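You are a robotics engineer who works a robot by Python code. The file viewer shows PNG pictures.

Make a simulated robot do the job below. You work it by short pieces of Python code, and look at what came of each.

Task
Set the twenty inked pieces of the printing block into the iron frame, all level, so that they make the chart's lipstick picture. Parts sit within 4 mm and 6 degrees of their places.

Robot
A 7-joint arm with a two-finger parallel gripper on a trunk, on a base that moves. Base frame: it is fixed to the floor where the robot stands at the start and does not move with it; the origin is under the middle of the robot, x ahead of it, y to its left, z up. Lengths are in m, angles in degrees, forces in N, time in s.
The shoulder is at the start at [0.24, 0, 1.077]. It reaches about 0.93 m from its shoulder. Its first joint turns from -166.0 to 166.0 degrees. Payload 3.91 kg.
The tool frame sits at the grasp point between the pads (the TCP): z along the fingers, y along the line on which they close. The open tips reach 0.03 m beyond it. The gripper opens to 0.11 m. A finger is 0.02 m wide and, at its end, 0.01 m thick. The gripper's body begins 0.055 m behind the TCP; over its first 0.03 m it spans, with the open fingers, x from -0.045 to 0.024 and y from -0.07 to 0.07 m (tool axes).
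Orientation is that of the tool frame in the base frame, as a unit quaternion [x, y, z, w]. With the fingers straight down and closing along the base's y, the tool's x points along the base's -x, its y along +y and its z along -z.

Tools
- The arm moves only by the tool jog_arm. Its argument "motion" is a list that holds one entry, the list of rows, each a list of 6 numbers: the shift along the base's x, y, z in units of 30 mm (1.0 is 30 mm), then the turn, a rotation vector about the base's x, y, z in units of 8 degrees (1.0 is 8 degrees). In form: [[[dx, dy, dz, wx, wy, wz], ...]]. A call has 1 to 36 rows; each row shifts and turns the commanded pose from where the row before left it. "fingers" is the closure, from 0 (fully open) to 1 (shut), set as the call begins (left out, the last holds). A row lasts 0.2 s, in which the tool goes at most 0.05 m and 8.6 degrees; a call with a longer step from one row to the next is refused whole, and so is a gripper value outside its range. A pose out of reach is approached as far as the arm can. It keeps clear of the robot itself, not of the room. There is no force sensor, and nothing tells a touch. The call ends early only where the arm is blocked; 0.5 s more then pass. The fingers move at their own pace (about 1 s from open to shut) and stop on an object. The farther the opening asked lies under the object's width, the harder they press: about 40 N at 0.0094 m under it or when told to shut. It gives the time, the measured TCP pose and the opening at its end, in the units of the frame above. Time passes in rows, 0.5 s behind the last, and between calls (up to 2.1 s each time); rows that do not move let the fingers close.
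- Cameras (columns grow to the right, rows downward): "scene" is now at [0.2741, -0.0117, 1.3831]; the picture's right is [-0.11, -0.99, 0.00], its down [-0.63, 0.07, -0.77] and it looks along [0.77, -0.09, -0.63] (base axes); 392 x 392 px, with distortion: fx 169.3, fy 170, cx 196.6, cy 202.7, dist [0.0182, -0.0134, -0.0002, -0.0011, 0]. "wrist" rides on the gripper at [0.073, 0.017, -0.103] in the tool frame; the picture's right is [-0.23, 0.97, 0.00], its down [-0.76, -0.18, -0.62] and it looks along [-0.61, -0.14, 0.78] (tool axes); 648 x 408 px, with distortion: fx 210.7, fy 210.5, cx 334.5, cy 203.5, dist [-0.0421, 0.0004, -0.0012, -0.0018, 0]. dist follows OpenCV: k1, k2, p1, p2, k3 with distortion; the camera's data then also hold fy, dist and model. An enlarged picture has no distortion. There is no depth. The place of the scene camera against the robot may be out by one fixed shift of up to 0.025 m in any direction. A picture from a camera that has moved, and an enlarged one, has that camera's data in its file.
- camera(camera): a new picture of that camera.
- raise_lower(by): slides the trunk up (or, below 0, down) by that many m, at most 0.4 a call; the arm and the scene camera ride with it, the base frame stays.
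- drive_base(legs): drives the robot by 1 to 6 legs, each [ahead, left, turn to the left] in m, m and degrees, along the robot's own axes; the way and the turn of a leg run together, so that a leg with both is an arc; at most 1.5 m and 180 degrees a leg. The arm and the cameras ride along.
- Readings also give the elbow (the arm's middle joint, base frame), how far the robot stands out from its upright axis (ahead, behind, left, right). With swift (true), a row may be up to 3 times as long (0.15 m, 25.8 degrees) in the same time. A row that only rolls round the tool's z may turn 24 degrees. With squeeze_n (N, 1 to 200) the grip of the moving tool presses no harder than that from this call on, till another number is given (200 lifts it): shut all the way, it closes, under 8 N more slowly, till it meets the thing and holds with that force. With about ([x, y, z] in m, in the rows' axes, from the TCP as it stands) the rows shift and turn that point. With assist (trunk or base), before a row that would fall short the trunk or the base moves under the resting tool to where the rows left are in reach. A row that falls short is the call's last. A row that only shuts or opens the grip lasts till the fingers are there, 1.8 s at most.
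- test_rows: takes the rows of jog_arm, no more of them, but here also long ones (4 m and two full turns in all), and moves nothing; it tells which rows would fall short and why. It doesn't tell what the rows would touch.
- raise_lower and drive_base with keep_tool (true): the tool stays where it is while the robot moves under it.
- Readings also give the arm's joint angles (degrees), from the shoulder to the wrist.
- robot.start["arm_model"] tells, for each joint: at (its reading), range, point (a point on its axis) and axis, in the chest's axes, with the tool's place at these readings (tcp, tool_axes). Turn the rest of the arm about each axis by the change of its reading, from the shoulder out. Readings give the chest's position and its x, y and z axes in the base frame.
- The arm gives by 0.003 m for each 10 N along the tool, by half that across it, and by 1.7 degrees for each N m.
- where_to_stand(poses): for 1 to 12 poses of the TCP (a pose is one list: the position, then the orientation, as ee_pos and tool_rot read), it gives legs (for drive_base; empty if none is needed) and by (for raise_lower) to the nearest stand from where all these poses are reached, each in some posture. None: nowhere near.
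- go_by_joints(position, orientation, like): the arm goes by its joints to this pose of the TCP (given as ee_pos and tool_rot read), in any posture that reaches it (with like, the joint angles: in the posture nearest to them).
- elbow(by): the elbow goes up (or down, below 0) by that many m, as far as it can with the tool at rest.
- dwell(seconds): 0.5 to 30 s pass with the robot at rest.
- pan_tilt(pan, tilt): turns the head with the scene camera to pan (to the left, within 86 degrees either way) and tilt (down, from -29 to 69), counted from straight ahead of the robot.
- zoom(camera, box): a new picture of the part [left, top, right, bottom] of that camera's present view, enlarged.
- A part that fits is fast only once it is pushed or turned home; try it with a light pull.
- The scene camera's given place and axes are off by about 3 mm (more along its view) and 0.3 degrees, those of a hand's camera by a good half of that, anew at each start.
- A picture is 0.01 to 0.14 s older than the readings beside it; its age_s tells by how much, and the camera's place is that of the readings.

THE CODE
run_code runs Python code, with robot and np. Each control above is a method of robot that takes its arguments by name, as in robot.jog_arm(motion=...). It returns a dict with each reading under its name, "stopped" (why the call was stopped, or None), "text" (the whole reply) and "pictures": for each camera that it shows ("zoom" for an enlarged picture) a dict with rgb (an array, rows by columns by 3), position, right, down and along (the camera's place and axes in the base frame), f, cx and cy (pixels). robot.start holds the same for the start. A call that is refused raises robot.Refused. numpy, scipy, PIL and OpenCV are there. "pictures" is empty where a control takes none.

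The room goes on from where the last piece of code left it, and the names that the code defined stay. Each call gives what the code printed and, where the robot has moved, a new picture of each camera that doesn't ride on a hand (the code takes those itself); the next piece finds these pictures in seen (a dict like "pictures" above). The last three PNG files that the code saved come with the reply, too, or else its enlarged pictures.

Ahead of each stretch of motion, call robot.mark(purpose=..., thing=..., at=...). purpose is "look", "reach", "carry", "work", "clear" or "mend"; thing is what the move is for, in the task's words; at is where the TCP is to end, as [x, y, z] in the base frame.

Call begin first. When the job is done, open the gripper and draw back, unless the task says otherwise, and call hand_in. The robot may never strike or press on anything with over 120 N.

Request:
begin()

```text
The code runs in /workdir/runs/start0.
t: 0.0
ee_pos: [0.5803, 0.2425, 1.1006]
tool_rot: [0.0, 1.0, 0.0, 0.0]
gripper_width: 0.11
joint angles: [-91.9, 102.8, 63.5, 109.0, 68.1, 109.8, 155.9]
elbow: [0.262, 0.3463, 1.1715]
trunk travel left (down, up): [-0.592, 0.091]
robot x, y, heading: [0.0014, -0.0002, 0.1]
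stands out: [0.627, 0.34, 0.418, 0.34]
chest position: [0.1398, -0.0004, 1.0773]
chest axes: [[1.0, 0.0, 0.0], [0.0, 1.0, 0.0], [0.0, 0.0, 1.0]]
head pan, tilt: [-6.4, 39.4]
at 0 s; pictures: scene
```

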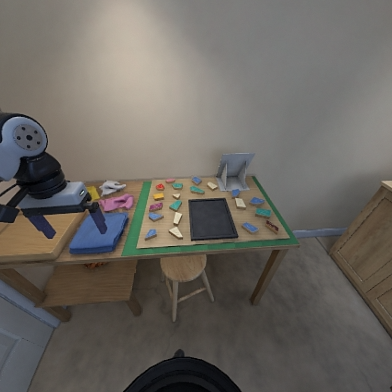

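```python
print(robot.start.keys())
for k,v in robot.start.items():
    if k!='pictures': print(k, v)
p=robot.start['pictures']['scene']
print({k:v for k,v in p.items() if k!='rgb'})
z=robot.zoom(camera='scene', box=[130,140,300,270])
print(z['text'])
print({k:v for k,v in z['pictures']['zoom'].items() if k!='rgb'}, z['pictures']['zoom']['rgb'].shape)
z2=robot.zoom(camera='scene', box=[205,140,270,205])
```

```text
dict_keys(['stopped', 'text', 't', 'ee_pos', 'tool_rot', 'gripper_width', 'joint angles', 'elbow', 'trunk travel left (down, up)', 'robot x, y, heading', 'stands out', 'chest position', 'chest axes', 'head pan, tilt', 'pictures', 'arm_model'])
stopped None
text t: 0.0
ee_pos: [0.5803, 0.2425, 1.1006]
tool_rot: [0.0, 1.0, 0.0, 0.0]
gripper_width: 0.11
joint angles: [-91.9, 102.8, 63.5, 109.0, 68.1, 109.8, 155.9]
elbow: [0.262, 0.3463, 1.1715]
trunk travel left (down, up): [-0.592, 0.091]
robot x, y, heading: [0.0014, -0.0002, 0.1]
stands out: [0.627, 0.34, 0.418, 0.34]
chest position: [0.1398, -0.0004, 1.0773]
chest axes: [[1.0, 0.0, 0.0], [0.0, 1.0, 0.0], [0.0, 0.0, 1.0]]
head pan, tilt: [-6.4, 39.4]
t 0.0
ee_pos [0.5803, 0.2425, 1.1006]
tool_rot [0.0, 1.0, 0.0, 0.0]
gripper_width 0.11
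joint angles [-91.9, 102.8, 63.5, 109.0, 68.1, 109.8, 155.9]
elbow [0.262, 0.3463, 1.1715]
trunk travel left (down, up) [-0.592, 0.091]
robot x, y, heading [0.0014, -0.0002, 0.1]
stands out [0.627, 0.34, 0.418, 0.34]
chest position [0.1398, -0.0004, 1.0773]
chest axes [[1.0, 0.0, 0.0], [0.0, 1.0, 0.0], [0.0, 0.0, 1.0]]
head pan, tilt [-6.4, 39.4]
arm_model {'at': [-91.85, 102.81, 63.52, 109.01, 68.08, 109.77, 155.95], 'range': [[-164.0, 164.0], [-66.0, 124.0], [-147.0, 147.0], [2.0, 147.0], [-164.0, 164.0], [-115.0, 115.0], [-172.0, 172.0]], 'point': [[0.1, 0.0, 0.1], [0.1, 0.0, 0.0], [0.0966, 0.1053, 0.024], [0.1203, 0.3484, 0.0952], [0.2286, 0.3359, 0.1466], [0.4389, 0.242, 0.2296], [0.4389, 0.242, 0.1596]], 'axis': [[0.0, 0.0, -1.0], [0.9995, 0.0323, 0.0], [-0.0315, 0.9746, 0.2218], [0.4392, 0.2128, -0.8728], [0.8591, -0.3835, 0.3388], [0.4076, 0.9132, 0.0001], [0.0005, -0.0001, -1.0]], 'slides': [False, False, False, False, False, False, False], 'tcp': [0.439, 0.242, 0.0246], 'tool_axes': [[-1.0, 0.0001, -0.0005], [0.0001, 1.0, -0.0001], [0.0005, -0.0001, -1.0]]}
{'position': array([ 0.2741, -0.0117,  1.3831]), 'right': array([-0.1109, -0.9938,  0.    ]), 'down': array([-0.6303,  0.0703, -0.7732]), 'along': array([ 0.7684, -0.0857, -0.6342]), 'f': 169.3, 'cx': 196.6, 'cy': 202.7, 'fy': 170.0, 'dist': array([ 0.0182, -0.0134, -0.0002, -0.0011,  0.    ]), 'model': 'radial', 'age_s': 0.052}
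2.31 times; it has an f, cx and cy of its own
{'position': array([ 0.2741, -0.0117,  1.3831]), 'right': array([-0.1109, -0.9938,  0.    ]), 'down': array([-0.6303,  0.0703, -0.7732]), 'along': array([ 0.7684, -0.0857, -0.6342]), 'f': 391.5, 'cx': 153.4, 'cy': 190.6, 'age_s': 0.052} (392, 392, 3)
at 0 s; pictures: 002_zoom.png, 003_zoom.png
```

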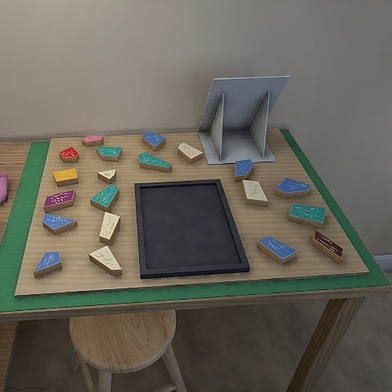

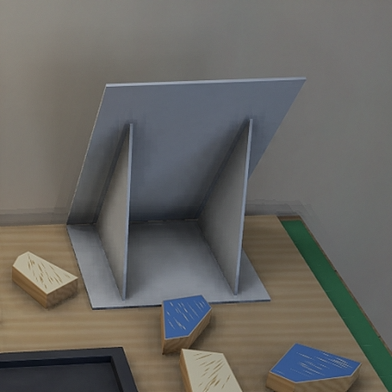

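```python
from PIL import Image
import cv2, pickle
def save(p,name,scale=1):
    im=Image.fromarray(p['rgb'] if isinstance(p,dict) else p)
    if scale!=1: im=im.resize((int(im.width*scale),int(im.height*scale)),Image.LANCZOS)
    im.save(name)
w=robot.camera(camera='wrist')['pictures']['wrist']
print({k:v for k,v in w.items() if k!='rgb'})
save(w,'w0.png',1.5)
za=robot.zoom(camera='scene', box=[138,172,208,242])['pictures']['zoom']
zb=robot.zoom(camera='scene', box=[215,175,285,245])['pictures']['zoom']
save(za,'za.png',2); save(zb,'zb.png',2)
```

```text
{'position': array([0.5072, 0.2589, 1.205 ]), 'right': array([0.226 , 0.9741, 0.0013]), 'down': array([ 0.7615, -0.1775,  0.6235]), 'along': array([ 0.6076, -0.1398, -0.7818]), 'f': 210.7, 'cx': 334.5, 'cy': 203.5, 'fy': 210.5, 'dist': array([-0.0421,  0.0004, -0.0012, -0.0018,  0.    ]), 'model': 'radial', 'age_s': 0.047}
at 0 s; pictures: w0.png, za.png, zb.png
```

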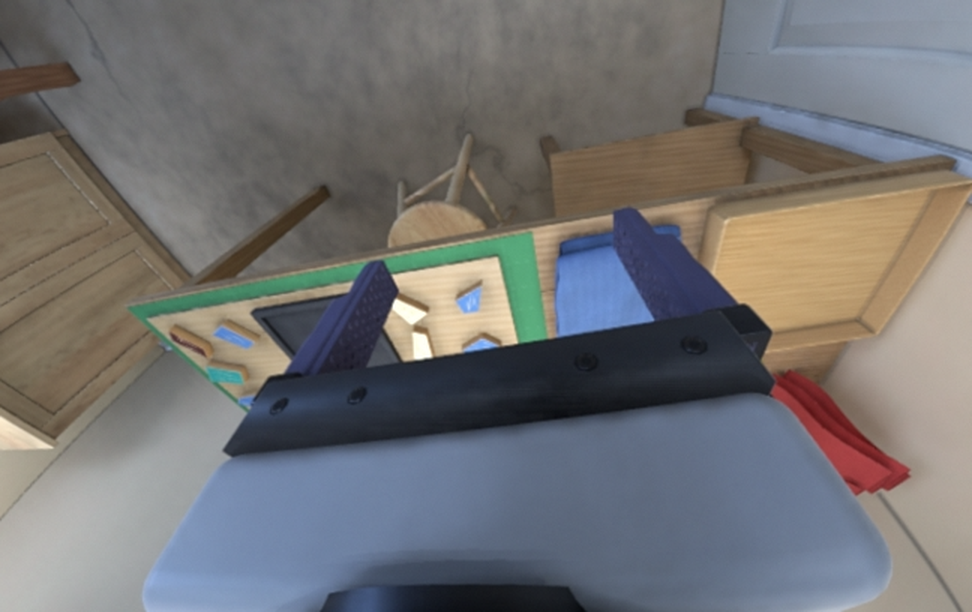

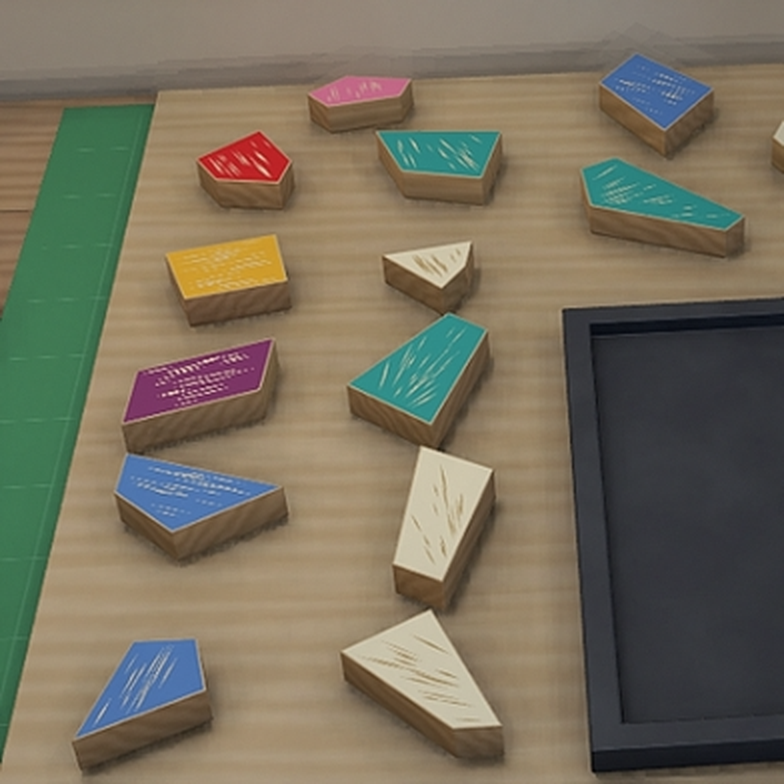

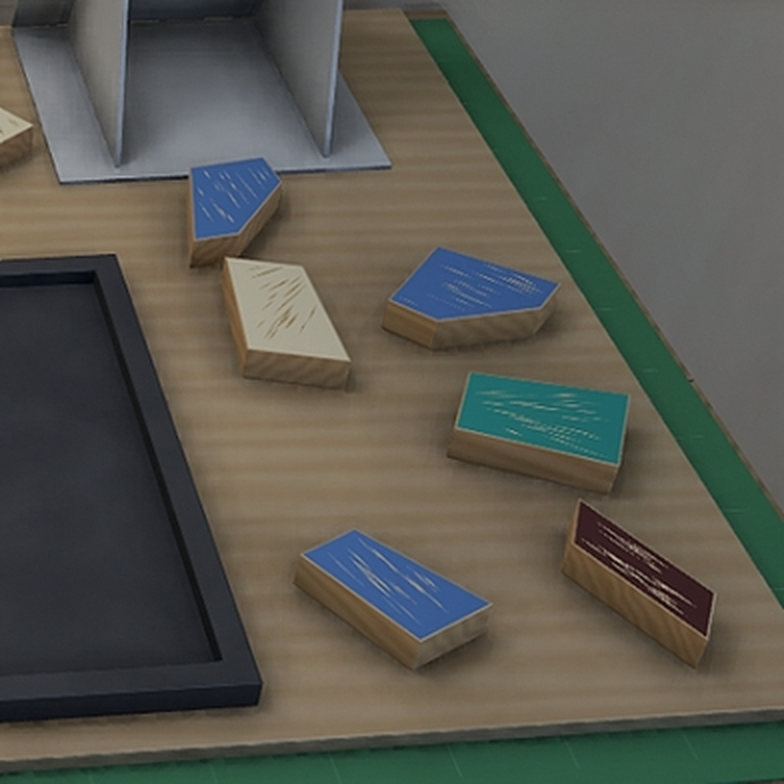

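```python
wz=robot.zoom(camera='wrist', box=[250,140,380,270])['pictures']['zoom']
print({k:v for k,v in wz.items() if k!='rgb'}, wz['rgb'].shape)
save(wz,'wz.png',1.5)
wz2=robot.zoom(camera='wrist', box=[80,160,210,290])['pictures']['zoom']
save(wz2,'wz2.png',1.5)
zc=robot.zoom(camera='scene', box=[115,200,185,270])['pictures']['zoom']
save(zc,'zc.png',2)
```

```text
{'position': array([0.5072, 0.2589, 1.205 ]), 'right': array([0.226 , 0.9741, 0.0013]), 'down': array([ 0.7615, -0.1775,  0.6235]), 'along': array([ 0.6076, -0.1398, -0.7818]), 'f': 658.3, 'cx': 385.5, 'cy': 200.2, 'age_s': 0.047} (411, 648, 3)
at 0 s; pictures: wz.png, wz2.png, zc.png
```

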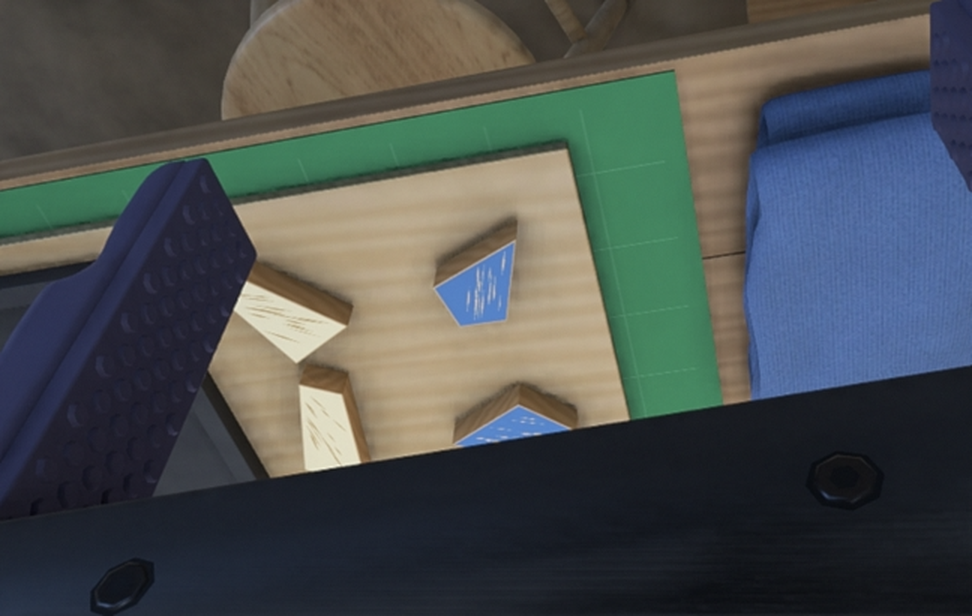

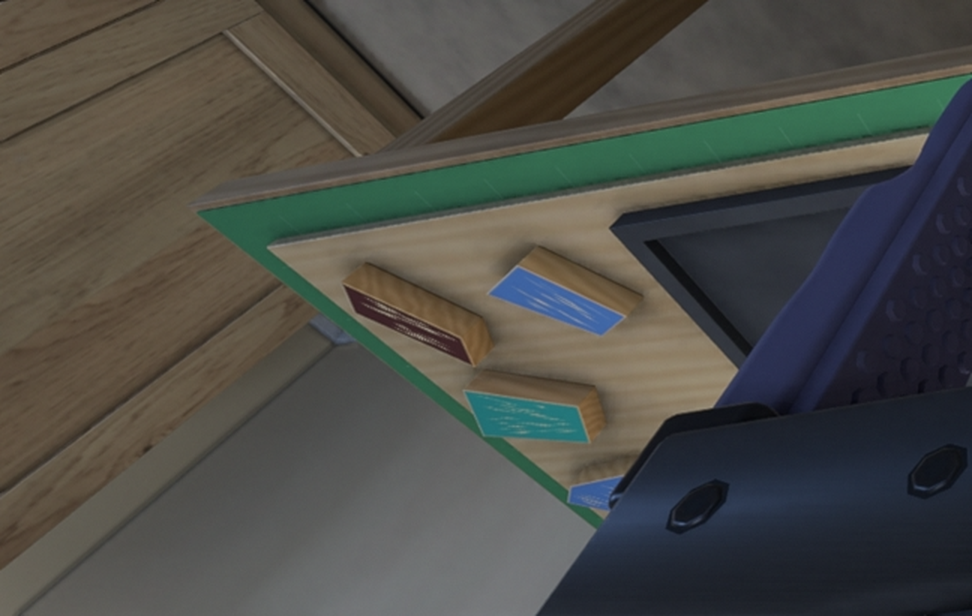

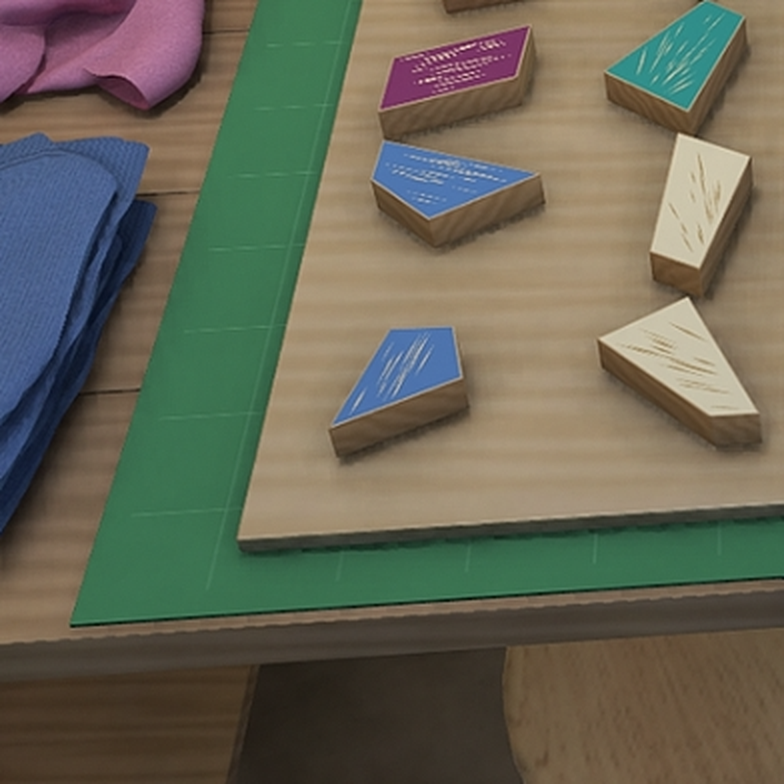

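```python
from scipy.spatial.transform import Rotation as Rot
from scipy.optimize import least_squares
def camR(p): return np.array([p['right'],p['down'],p['along']]).T
def ray(p,uv,s=1):
    uv=np.atleast_2d(np.array(uv,float))
    if s!=1: uv=(uv+0.5)/s-0.5
    fy=p.get('fy',p['f'])
    if p.get('dist') is not None:
        K=np.array([[p['f'],0,p['cx']],[0,fy,p['cy']],[0,0,1]])
        n=cv2.undistortPointsIter(uv.reshape(-1,1,2),K,np.array(p['dist']),None,None,(3,50,1e-9)).reshape(-1,2)
    else:
        n=np.c_[(uv[:,0]-p['cx'])/p['f'],(uv[:,1]-p['cy'])/fy]
    d=np.c_[n,np.ones(len(n))]@camR(p).T
    return d/np.linalg.norm(d,axis=1)[:,None]
def onz(p,uv,z,s=1):
    d=ray(p,uv,s); o=np.array(p['position'])
    return o+d*((z-o[2])/d[:,2])[:,None]
def proj(p,X):
    X=np.atleast_2d(X); c=(X-np.array(p['position']))@camR(p)
    x=c[:,0]/c[:,2]; y=c[:,1]/c[:,2]
    if p.get('dist') is not None:
        k1,k2,p1,p2,k3=p['dist']; r2=x*x+y*y; g=1+k1*r2+k2*r2**2+k3*r2**3
        x,y=x*g+2*p1*x*y+p2*(r2+2*x*x), y*g+p1*(r2+2*y*y)+2*p2*x*y
    return np.c_[x*p['f']+p['cx'], y*p.get('fy',p['f'])+p['cy']]
def tri(obs):
    A=np.zeros((3,3)); b=np.zeros(3); L=[]
    for p,uv,s in obs:
        d=ray(p,uv,s)[0]; M=np.eye(3)-np.outer(d,d); A+=M; b+=M@p['position']; L.append((M,p['position']))
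    X=np.linalg.solve(A,b)
    return X,[float(np.linalg.norm(M@(X-o))) for M,o in L]
np.set_printoptions(precision=4,suppress=True,linewidth=160)
print('board corner',tri([(wz,(567,148),1.5),(zc,(238,541),2)]))
print('mat corner',tri([(wz,(674,71),1.5),(zc,(71,625),2)]))
print('blue tip',tri([(wz,(515,240),1.5),(zc,(331,427),2)]))
print('blue tip',tri([(wz,(434,288),1.5),(zc,(463,376),2)]))
print('blue f',tri([(wz2,(489,294),1.5),(zb,(492,604),2)]))
print('blue f',tri([(wz2,(519,266),1.5),(zb,(419,641),2)]))
print('frame',tri([(wz2,(610,228),1.5),(zb,(262,682),2)]))
```

```text
board corner (array([0.7483, 0.1981, 0.764 ]), [0.0033475930550553707, 0.0033475930550554774])
mat corner (array([0.7245, 0.2581, 0.7533]), [0.003248698041157351, 0.0032486980411576562])
blue tip (array([0.7815, 0.1627, 0.7874]), [0.0034009079060482025, 0.003400907906047835])
blue tip (array([0.801 , 0.1127, 0.7886]), [0.003326849338276381, 0.0033268493382764565])
blue f (array([ 0.7739, -0.3595,  0.7897]), [0.0025860938281352256, 0.0025860938281346323])
blue f (array([ 0.7576, -0.3218,  0.7904]), [0.0027874856998278564, 0.002787485699827499])
frame (array([ 0.748 , -0.2541,  0.7848]), [0.0024259811009157517, 0.0024259811009157933])
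at 0 s; pictures: none, as the robot has not moved
```

```python
Z1=z['pictures']['zoom']; Z2=z2['pictures']['zoom']
print('frame outer', onz(Z1,[(134,183),(220,179),(249,267),(140,274)],0.783))
print('stand base', onz(Z2,[(67,226),(92,308),(270,300),(245,217)],0.766))
print('wall foot', onz(Z2,[(20,226),(280,215)],0.764))
for zz in [0.86,0.88,0.9,0.92,0.94]:
    print(zz,'stand top', onz(Z2,[(106,85),(305,79)],zz).tolist())
def ortho(p,x0,x1,y0,y1,z,res=0.001):
    xs=np.arange(x1,x0,-res); ys=np.arange(y1,y0,-res)
    XX,YY=np.meshgrid(xs,ys,indexing='ij')
    P=np.c_[XX.ravel(),YY.ravel(),np.full(XX.size,z)]
    uv=proj(p,P).astype(np.float32)
    dep=((P-np.array(p['position']))@np.array(p['along']))
    uv[dep<0.02]=-100
    return cv2.remap(p['rgb'],uv[:,0].reshape(XX.shape),uv[:,1].reshape(XX.shape),cv2.INTER_CUBIC)
save(ortho(Z1,0.65,1.35,-0.6,0.3,0.788),'o.png')
print(robot.where_to_stand(poses=[[0.78,0.16,0.78,0,1,0,0],[0.78,-0.45,0.78,0,1,0,0],[1.15,0.1,0.78,0,1,0,0],[1.0,-0.45,0.78,0,1,0,0]])['text'])
```

```text
frame outer [[ 1.036  -0.0484  0.783 ]
 [ 1.0282 -0.2638  0.783 ]
 [ 0.7467 -0.2522  0.783 ]
 [ 0.7533 -0.0393  0.783 ]]
stand base [[ 1.2814 -0.2617  0.766 ]
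 [ 1.1177 -0.2549  0.766 ]
 [ 1.1112 -0.4432  0.766 ]
 [ 1.2782 -0.4736  0.766 ]]
wall foot [[ 1.2907 -0.2082  0.764 ]
 [ 1.2813 -0.5178  0.764 ]]
0.86 stand top [[1.4524060366988893, -0.33838785992762416, 0.86], [1.4426107154982757, -0.5897111602754042, 0.86]]
0.88 stand top [[1.4073551463643876, -0.3258974045681279, 0.88], [1.3979343356283358, -0.5676117085348037, 0.88]]
0.9 stand top [[1.362304256029886, -0.3134069492086316, 0.9000000000000001], [1.3532579557583961, -0.5455122567942033, 0.8999999999999999]]
0.92 stand top [[1.3172533656953844, -0.3009164938491354, 0.9200000000000002], [1.3085815758884562, -0.5234128050536029, 0.92]]
0.94 stand top [[1.272202475360883, -0.28842603848963916, 0.94], [1.2639051960185168, -0.5013133533130025, 0.94]]
legs: [[0.375, -0.15, 0.0]]
by: 0.0
at 0 s; pictures: scene, o.png
```

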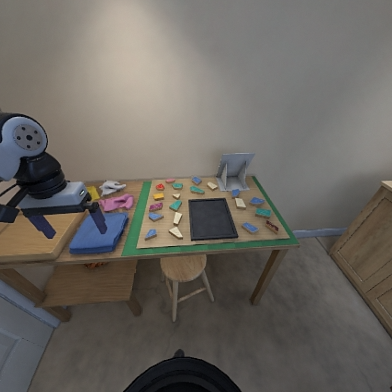

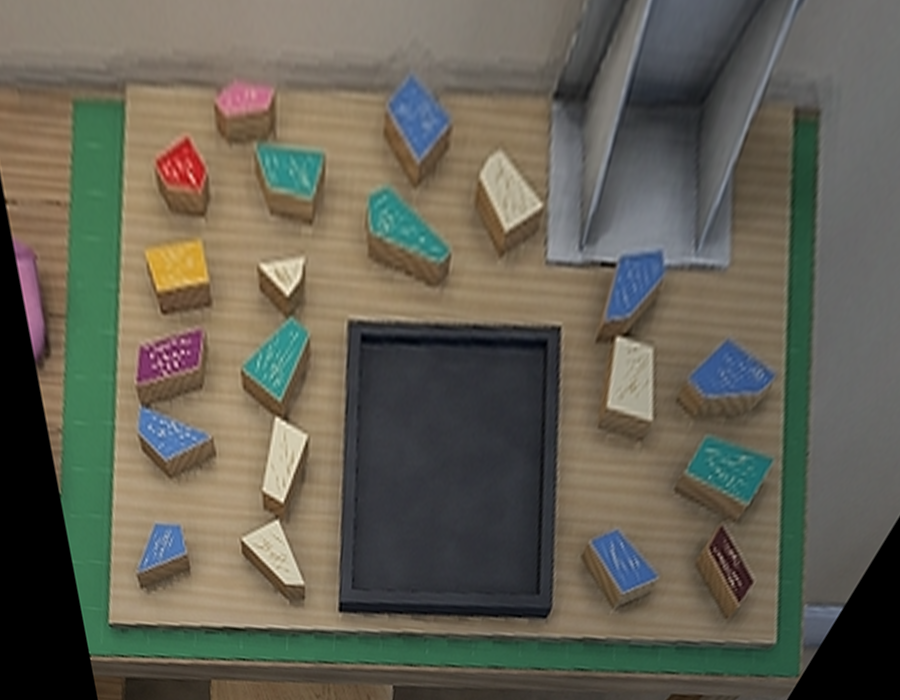

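```python
S0=robot.start['pictures']['scene']
zs=robot.zoom(camera='scene', box=[130,240,260,370])['pictures']['zoom']; save(zs,'zs.png',2)
zw=robot.zoom(camera='scene', box=[240,190,380,330])['pictures']['zoom']; save(zw,'zw.png',2)
zr=robot.zoom(camera='scene', box=[110,300,260,392])['pictures']['zoom']; save(zr,'zr.png',2)
print(onz(S0,[(174,321),(213,301),(163,283),(254,304),(310,237),(340,235),(138,315),(65,321),(180,350),(185,357)],0))
```

```text
[[ 0.6844  0.0999  0.    ]
 [ 0.7798 -0.1929  0.    ]
 [ 0.9584  0.1872  0.    ]
 [ 0.7259 -0.4925  0.    ]
 [ 1.2684 -1.2991  0.    ]
 [ 1.2582 -1.6266  0.    ]
 [ 0.7498  0.3537  0.    ]
 [ 0.768   0.8517  0.    ]
 [ 0.5253  0.0637  0.    ]
 [ 0.4889  0.0346  0.    ]]
at 0 s; pictures: zs.png, zw.png, zr.png
```

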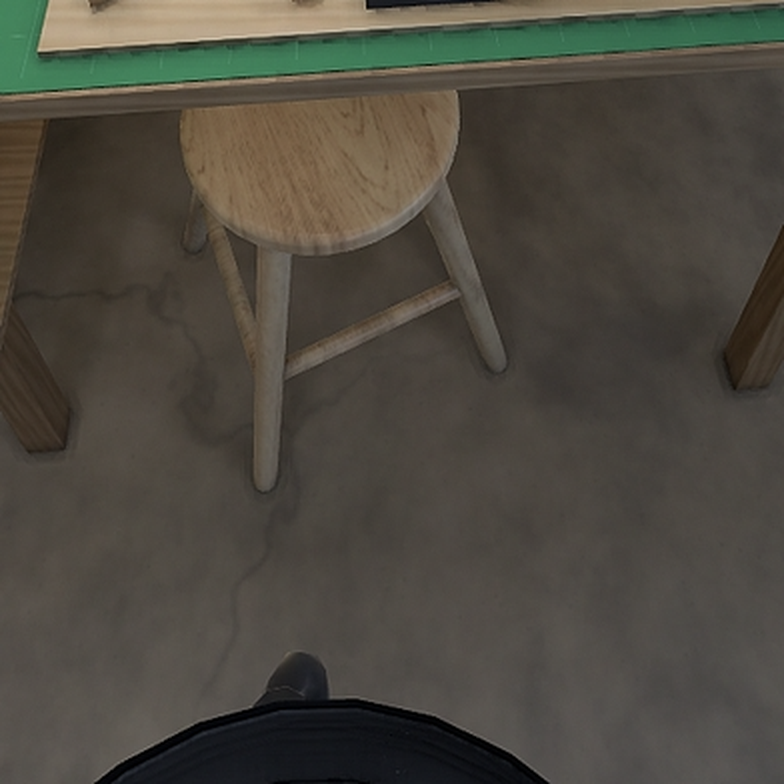

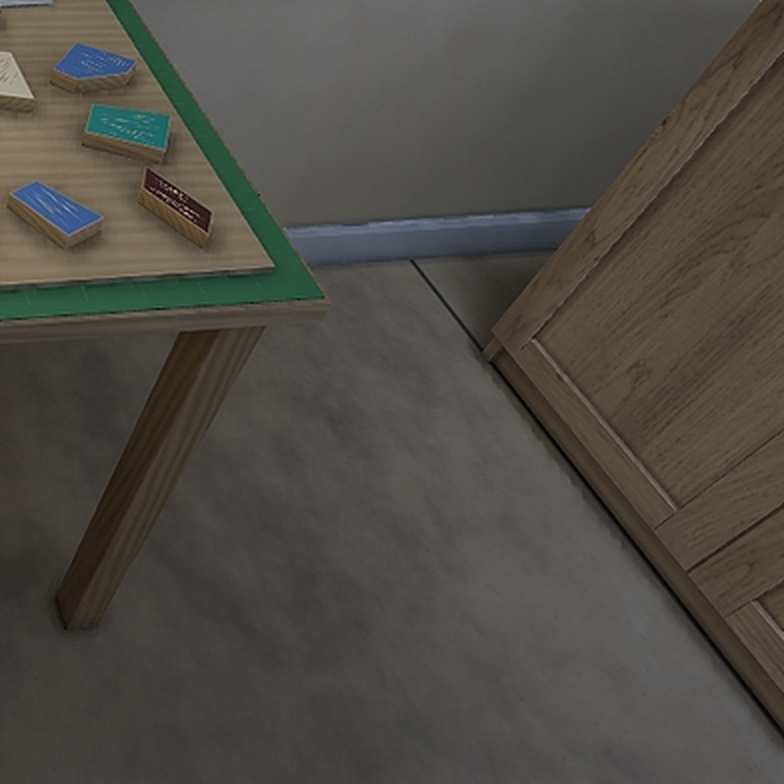

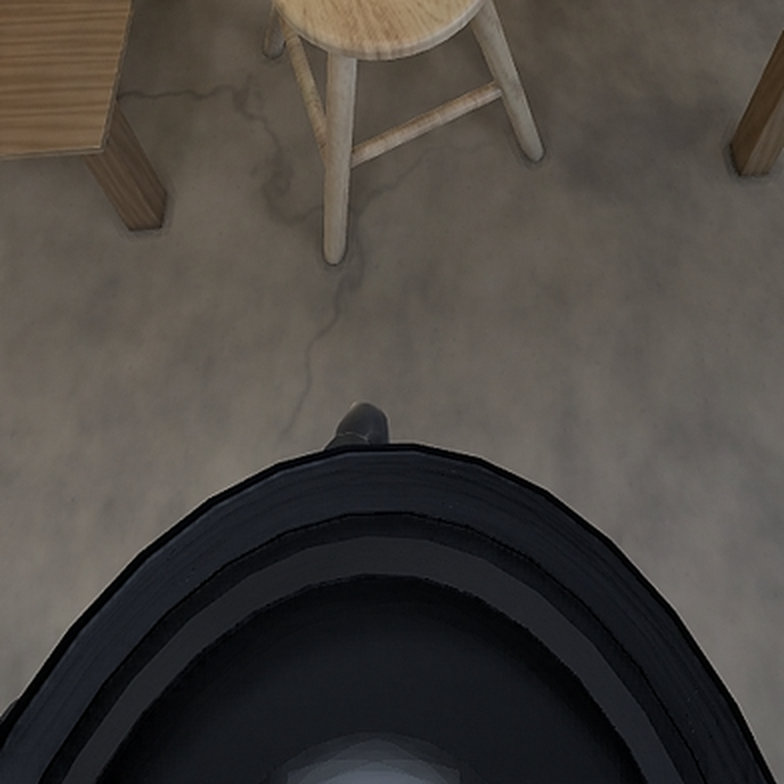

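```python
ws=robot.zoom(camera='wrist', box=[200,40,400,170])['pictures']['zoom']; save(ws,'ws.png',1.5)
AM=robot.start['arm_model']
q_at=np.array(AM['at']); JP=np.array(AM['point']); JA=np.array(AM['axis']); JA/=np.linalg.norm(JA,axis=1)[:,None]; JR=np.array(AM['range'])
T0p=np.array(AM['tcp']); T0R=Rot.from_matrix(np.array(AM['tool_axes']).T).as_matrix()
def fk(q,chest):
    R=np.eye(3); t=np.zeros(3); pts=[]; axs=[]
    for i in range(7):
        pts.append(R@JP[i]+t+chest); axs.append(R@JA[i])
        Ri=Rot.from_rotvec(JA[i]*np.radians(q[i]-q_at[i])).as_matrix()
        t=t+R@(JP[i]-Ri@JP[i]); R=R@Ri
    return R@T0p+t+chest, R@T0R, np.array(pts), np.array(axs)
print(fk(np.zeros(7),np.zeros(3)))
for h in [0,0.1,0.2,0.4,0.6,0.8,1.0]:
    X=onz(S0,[(180,350)],h); print(h,X,proj(w,X))
```

```text
(array([ 0.1001, -0.    , -0.9251]), array([[-1.    ,  0.0001,  0.0001],
       [ 0.0001,  1.    , -0.    ],
       [-0.0001, -0.    , -1.    ]]), array([[ 0.1   ,  0.    ,  0.1   ],
       [ 0.1   ,  0.    ,  0.    ],
       [ 0.1   , -0.    , -0.1081],
       [ 0.1353, -0.    , -0.36  ],
       [ 0.1   , -0.0001, -0.4753],
       [ 0.1   , -0.    , -0.7201],
       [ 0.1   , -0.    , -0.7901]]), array([[ 0.    ,  0.    , -1.    ],
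       [ 0.    , -1.    ,  0.    ],
       [ 0.0001,  0.    , -1.    ],
       [-0.    , -1.    ,  0.    ],
       [ 0.    , -0.    , -1.    ],
       [-0.0001, -1.    ,  0.    ],
       [ 0.0001, -0.    , -1.    ]]))
0 [[0.5253 0.0637 0.    ]] [[294.8031  55.5471]]
0.1 [[0.5071 0.0583 0.1   ]] [[288.7859  52.5192]]
0.2 [[0.489  0.0528 0.2   ]] [[281.4712  48.855 ]]
0.4 [[0.4526 0.0419 0.4   ]] [[260.837   38.6192]]
0.6 [[0.4163 0.031  0.6   ]] [[224.8509  21.1456]]
0.8 [[0.38   0.0201 0.8   ]] [[148.3511 -14.0838]]
1.0 [[0.3437 0.0092 1.    ]] [[  4.3387 -40.7714]]
at 0 s; pictures: ws.png
```

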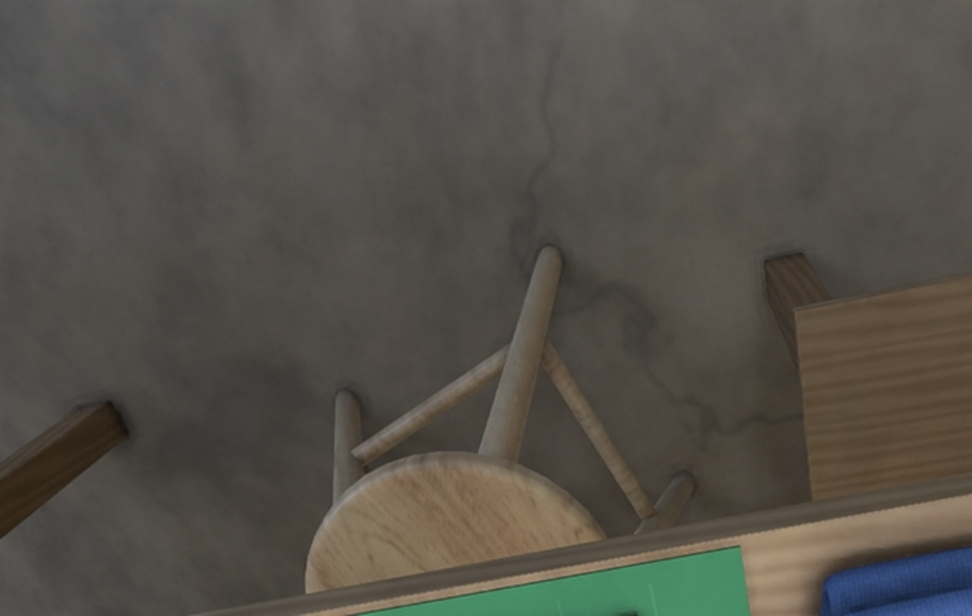

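```python
print('stool feet',onz(ws,[(551,247),(345,391),(685,474),(112,402)],0,1.5))
print('seat near edge',onz(ws,[(440,452),(306,570),(600,535)],0.45,1.5), onz(zs,[(320,255),(180,120),(460,120)],0.45,2))
zg=robot.zoom(camera='scene', box=[0,105,135,245])['pictures']['zoom']; 
def drawpts(p,P,name,s=2,col=(255,0,0)):
    im=cv2.resize(p['rgb'],None,fx=s,fy=s,interpolation=cv2.INTER_CUBIC)
    for u in proj(p,P):
        cv2.circle(im,(int((u[0]+.5)*s),int((u[1]+.5)*s)),3,col,-1)
    Image.fromarray(im).save(name)
tcp=np.array(robot.start['ee_pos']); Rt=Rot.from_quat(robot.start['tool_rot']).as_matrix()
P=[[x,y,z_] for x in(-0.045,0.024) for y in (-0.07,0.07) for z_ in (-0.055,-0.085)]+[[0.073,0.017,-0.103],[0,0.055,0.03],[0,-0.055,0.03],[0,0,-0.205],[0,0,-0.135]]
drawpts(zg,tcp+np.array(P)@Rt.T,'zg.png',2.5)
```

```text
stool feet [[ 0.6859  0.1064  0.    ]
 [ 0.7802 -0.1868  0.    ]
 [ 0.9783  0.2008  0.    ]
 [ 0.727  -0.4744  0.    ]]
seat near edge [[ 0.7399  0.034   0.45  ]
 [ 0.8117 -0.1173  0.45  ]
 [ 0.8382  0.1411  0.45  ]] [[ 0.7278  0.0124  0.45  ]
 [ 0.8826  0.1477  0.45  ]
 [ 0.8508 -0.1368  0.45  ]]
at 0 s; pictures: zg.png
```

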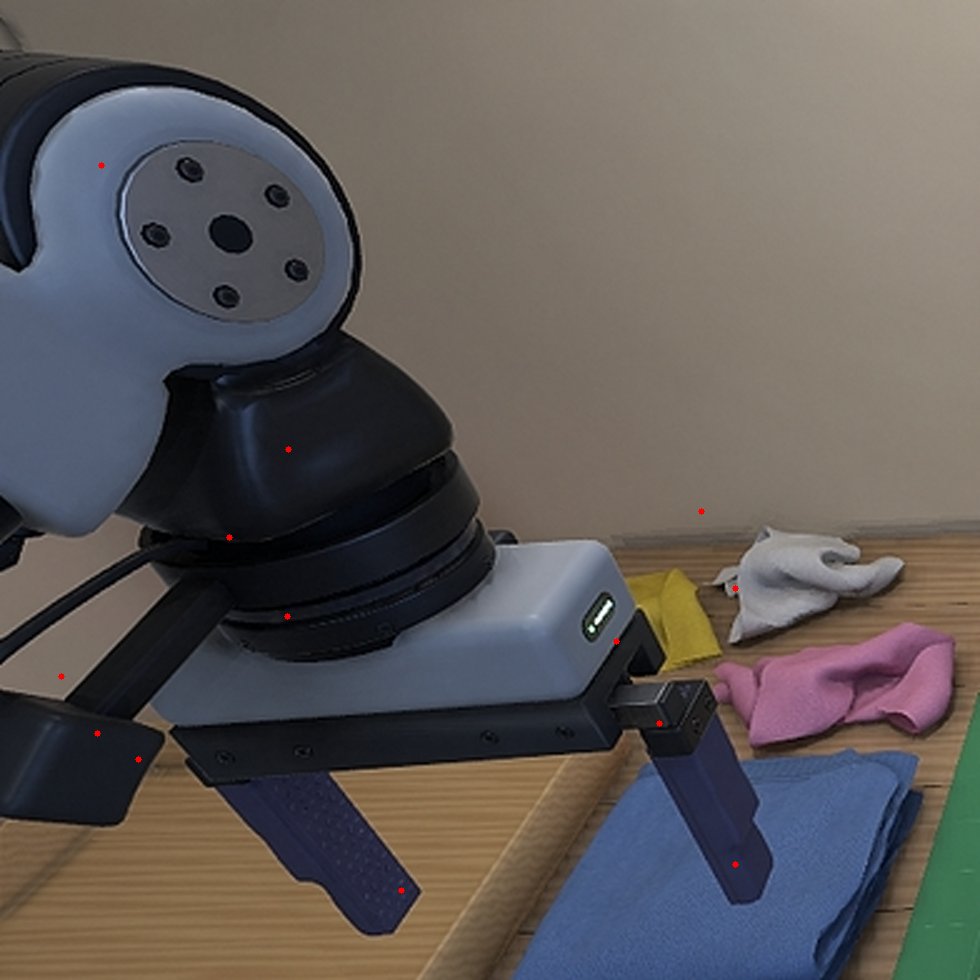

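```python
robot.mark(purpose='reach', thing='the pieces of the printing block (drive up to the table)', at=[0.87,0.16,1.10])
r=robot.drive_base(legs=[[0.29,-0.08,0]])
print(r['text'])
robot.mark(purpose='look', thing='the pieces and the iron frame', at=[0.87,0.16,1.10])
r=robot.pan_tilt(pan=-8,tilt=56)
print(r['text'])
```

```text
t: 2.3
ee_pos: [0.8658, 0.1662, 1.102]
tool_rot: [-0.002, 1.0, -0.001, 0.0]
gripper_width: 0.11
joint angles: [-91.9, 102.8, 63.5, 109.0, 68.1, 109.8, 155.9]
elbow: [0.5473, 0.2722, 1.1718]
trunk travel left (down, up): [-0.592, 0.091]
robot x, y, heading: [0.2891, -0.078, 0.1]
stands out: [0.627, 0.34, 0.418, 0.34]
chest position: [0.429, -0.0782, 1.0754]
chest axes: [[1.0, 0.0061, -0.0003], [-0.0061, 1.0, 0.0], [0.0003, 0.0, 1.0]]
head pan, tilt: [-6.4, 39.4]
t: 3.5
ee_pos: [0.8661, 0.1662, 1.1021]
tool_rot: [-0.002, 1.0, -0.001, 0.0]
gripper_width: 0.11
joint angles: [-91.9, 102.8, 63.5, 109.0, 68.1, 109.8, 155.9]
elbow: [0.5473, 0.2722, 1.1718]
trunk travel left (down, up): [-0.592, 0.091]
robot x, y, heading: [0.2896, -0.0781, 0.2]
stands out: [0.627, 0.34, 0.418, 0.34]
chest position: [0.4293, -0.0783, 1.0755]
chest axes: [[1.0, 0.0061, 0.0], [-0.0061, 1.0, 0.0], [0.0, 0.0, 1.0]]
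head pan, tilt: [-7.9, 56.0]
at 4 s; pictures: scene
```

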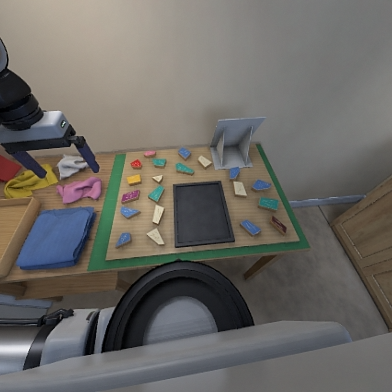

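```python
S1=seen['scene']; print({k:v for k,v in S1.items() if k!='rgb'})
tiles=[]
for l in [108,148,188,228]:
    for t in [138,168,198]:
        tiles.append(robot.zoom(camera='scene', box=[l,t,l+64,t+64])['pictures']['zoom'])
tstand=robot.zoom(camera='scene', box=[203,108,273,178])['pictures']['zoom']
wl=robot.camera(camera='wrist')['pictures']['wrist']
def mosaic(ps,x0,x1,y0,y1,z,res):
    xs=np.arange(x1,x0,-res); ys=np.arange(y1,y0,-res)
    XX,YY=np.meshgrid(xs,ys,indexing='ij')
    P=np.c_[XX.ravel(),YY.ravel(),np.full(XX.size,z)]
    acc=np.zeros(XX.shape+(3,)); W=np.zeros(XX.shape)
    for p in ps:
        uv=proj(p,P).astype(np.float32); h,w_=p['rgb'].shape[:2]
        u=uv[:,0].reshape(XX.shape); v=uv[:,1].reshape(XX.shape)
        wt=np.clip(np.minimum(np.minimum(u-2,w_-3-u),np.minimum(v-2,h-3-v)),0,40)
        acc+=cv2.remap(p['rgb'],u,v,cv2.INTER_CUBIC)*wt[...,None]; W+=wt
    return (acc/np.maximum(W,1e-6)[...,None]).astype(np.uint8)
M=mosaic(tiles,0.72,1.30,-0.50,0.20,0.785,0.0005); save(M,'m.png')
save(tstand,'st.png',2); save(wl,'wl.png',1.5)
```

```text
{'position': array([ 0.5433, -0.089 ,  1.3554]), 'right': array([-0.132 , -0.9912,  0.    ]), 'down': array([-0.8218,  0.1095, -0.5591]), 'along': array([ 0.5542, -0.0738, -0.8291]), 'f': 169.3, 'cx': 196.6, 'cy': 202.7, 'fy': 170.0, 'dist': array([ 0.0182, -0.0134, -0.0002, -0.0011,  0.    ]), 'model': 'radial', 'age_s': 0.032}
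at 4 s; pictures: m.png, st.png, wl.png
```

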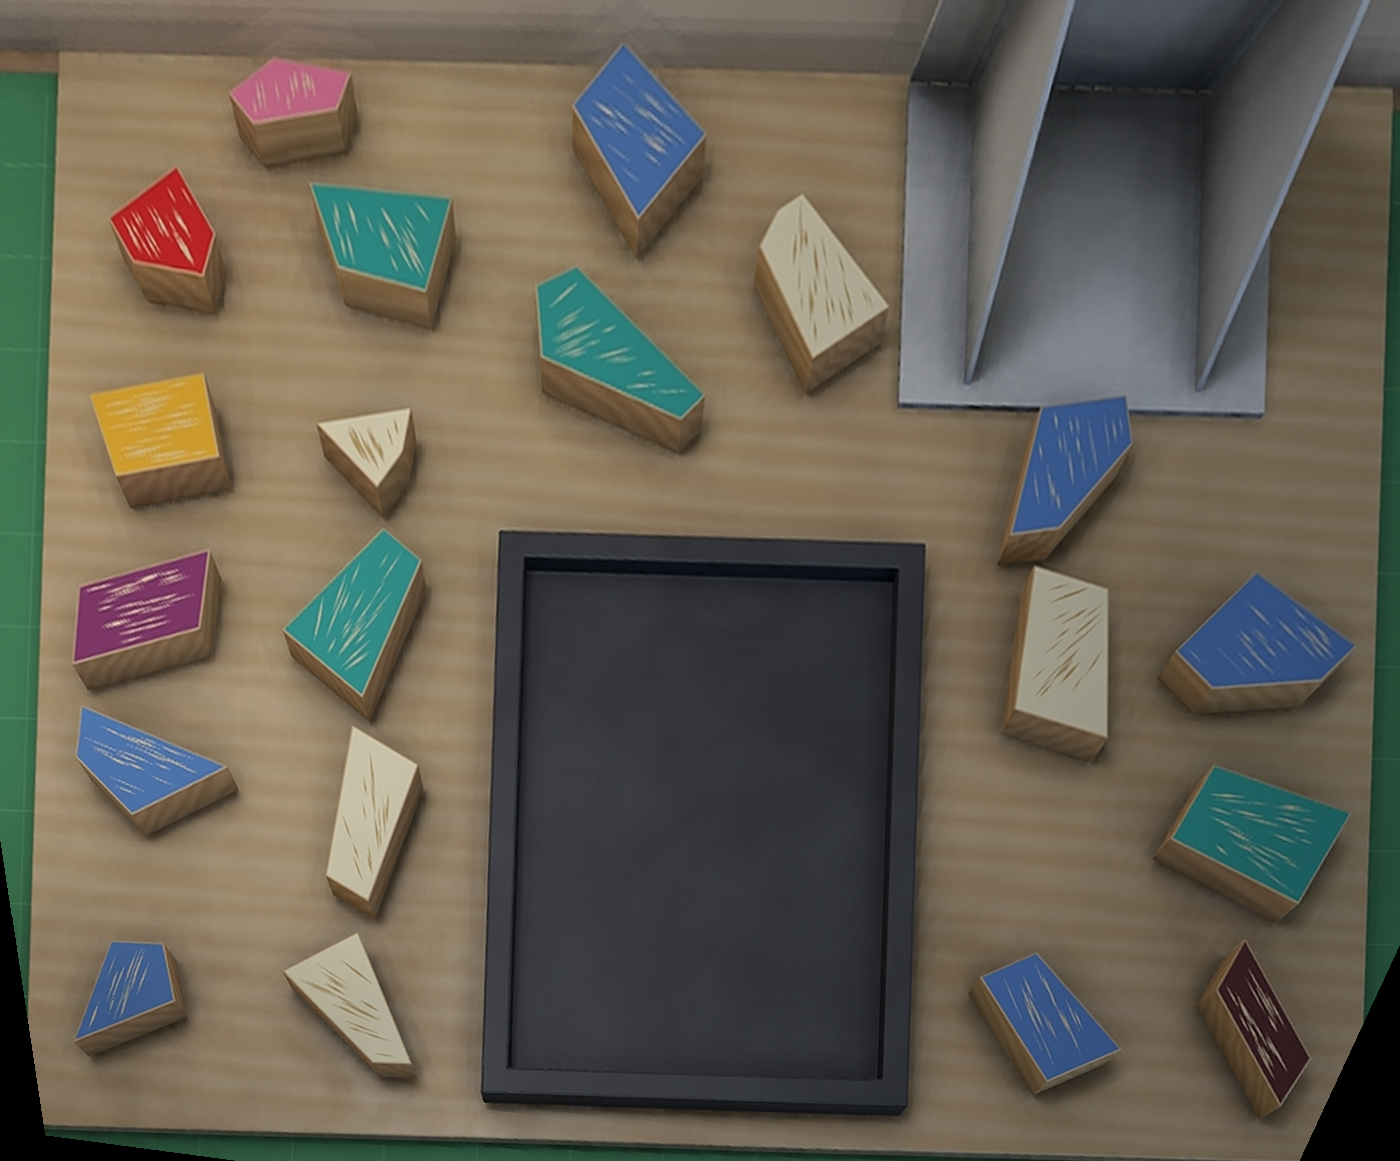

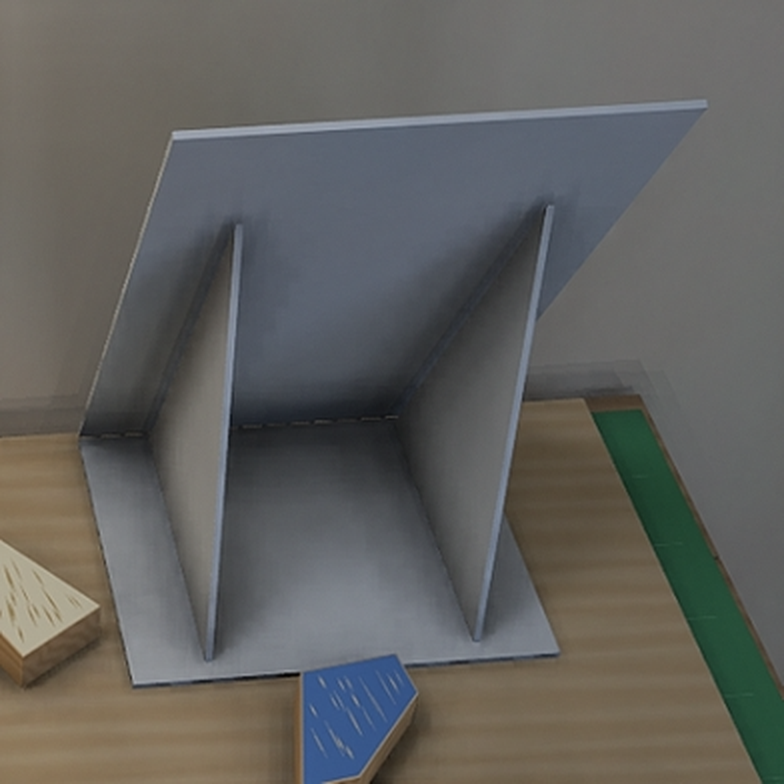

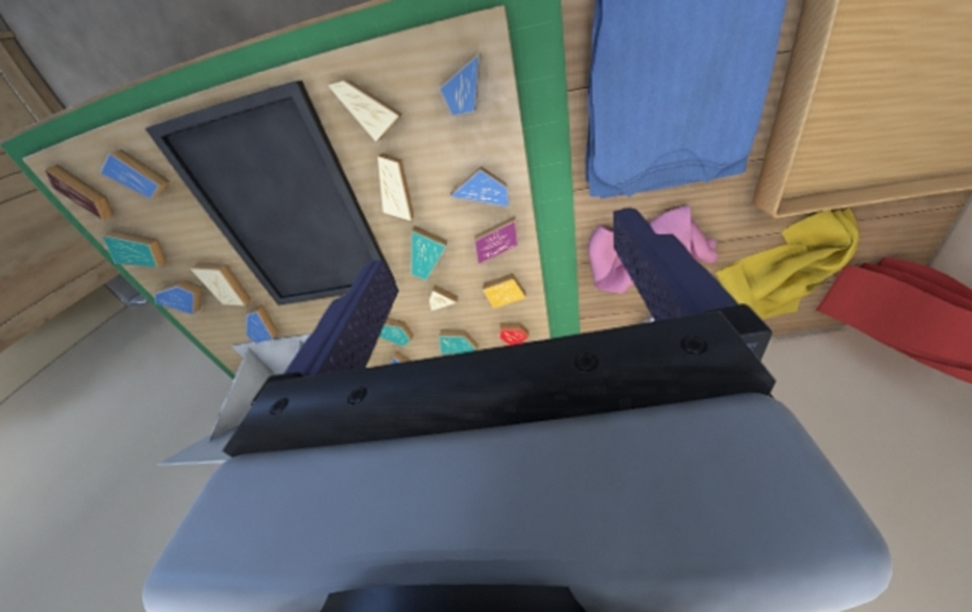

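```python
def wzoom_at(X,half=54):
    p=robot.camera(camera='wrist')['pictures']['wrist'] if False else curw
    u=proj(p,X)[0]
    hw=half; hh=half*408/648
    l=float(np.clip(u[0]-hw,0,648-2*hw)); t=float(np.clip(u[1]-hh,0,408-2*hh))
    return robot.zoom(camera='wrist', box=[int(round(l)),int(round(t)),int(round(l+2*hw)),int(round(t+2*hh))])['pictures']['zoom']
curw=wl
# rough top-face polygons from the mosaic (px -> base, at z=0.785)
raw={
'pink':[(230,96),(274,58),(350,71),(338,106),(254,125)],
'red':[(111,218),(176,168),(216,237),(204,276),(132,261)],
'tealA':[(310,183),(452,198),(426,291),(336,265)],
'yellow':[(91,394),(204,374),(220,456),(116,476)],
'tri':[(318,425),(411,409),(405,451),(377,486)],
'purple':[(80,587),(209,550),(198,626),(73,662)],
'tealB':[(385,529),(421,558),(363,698),(284,633)],
'blueA':[(82,707),(227,767),(135,815),(77,755)],
'creamB':[(352,726),(418,765),(367,904),(327,878)],
'blueB':[(112,940),(163,943),(175,1002),(76,1043)],
'creamC':[(358,933),(412,1065),(371,1063),(284,971)],
'blueC':[(624,43),(706,132),(638,217),(573,106)],
'tealC':[(536,285),(577,267),(703,396),(683,419),(541,355)],
'creamD':[(802,194),(888,308),(813,358),(759,248),(776,208)],
'blueD':[(1041,407),(1126,396),(1131,443),(1060,528),(1012,534)],
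'creamE':[(1034,567),(1107,587),(1107,738),(1015,709)],
'blueE':[(1257,573),(1354,646),(1317,677),(1213,688),(1173,650)],
'tealD':[(1214,765),(1349,814),(1298,903),(1169,836)],
'blueF':[(1036,953),(1120,1048),(1049,1080),(980,978)],
'maroon':[(1244,940),(1309,1056),(1279,1105),(1214,987)],
}
P0={k:np.array([[1.30-v*0.0005,0.20-u*0.0005] for u,v in pts]) for k,pts in raw.items()}
V={}  # view name -> list of zoom pictures
V['w1']=[]
for l in range(10,360,70):
    for t in range(20,220,44):
        V['w1'].append(robot.zoom(camera='wrist', box=[l,t,l+108,t+68])['pictures']['zoom'])
V['s1']=tiles
a=wzoom_at(np.r_[P0['blueA'].mean(0),0.785]); save(a,'a.png',2)
b=wzoom_at(np.r_[P0['creamB'].mean(0),0.785]); save(b,'b.png',2)
print({k:v for k,v in a.items() if k!='rgb'})
save(mosaic(V['w1'],0.72,1.30,-0.50,0.20,0.785,0.0005),'m.png')
```

```text
{'position': array([0.7935, 0.1837, 1.2063]), 'right': array([ 0.2212,  0.9752, -0.0009]), 'down': array([ 0.7623, -0.1724,  0.6238]), 'along': array([ 0.6082, -0.1386, -0.7816]), 'f': 1243.7, 'cx': 380.2, 'cy': 685.8, 'age_s': 0.027}
at 4 s; pictures: a.png, b.png, m.png
```

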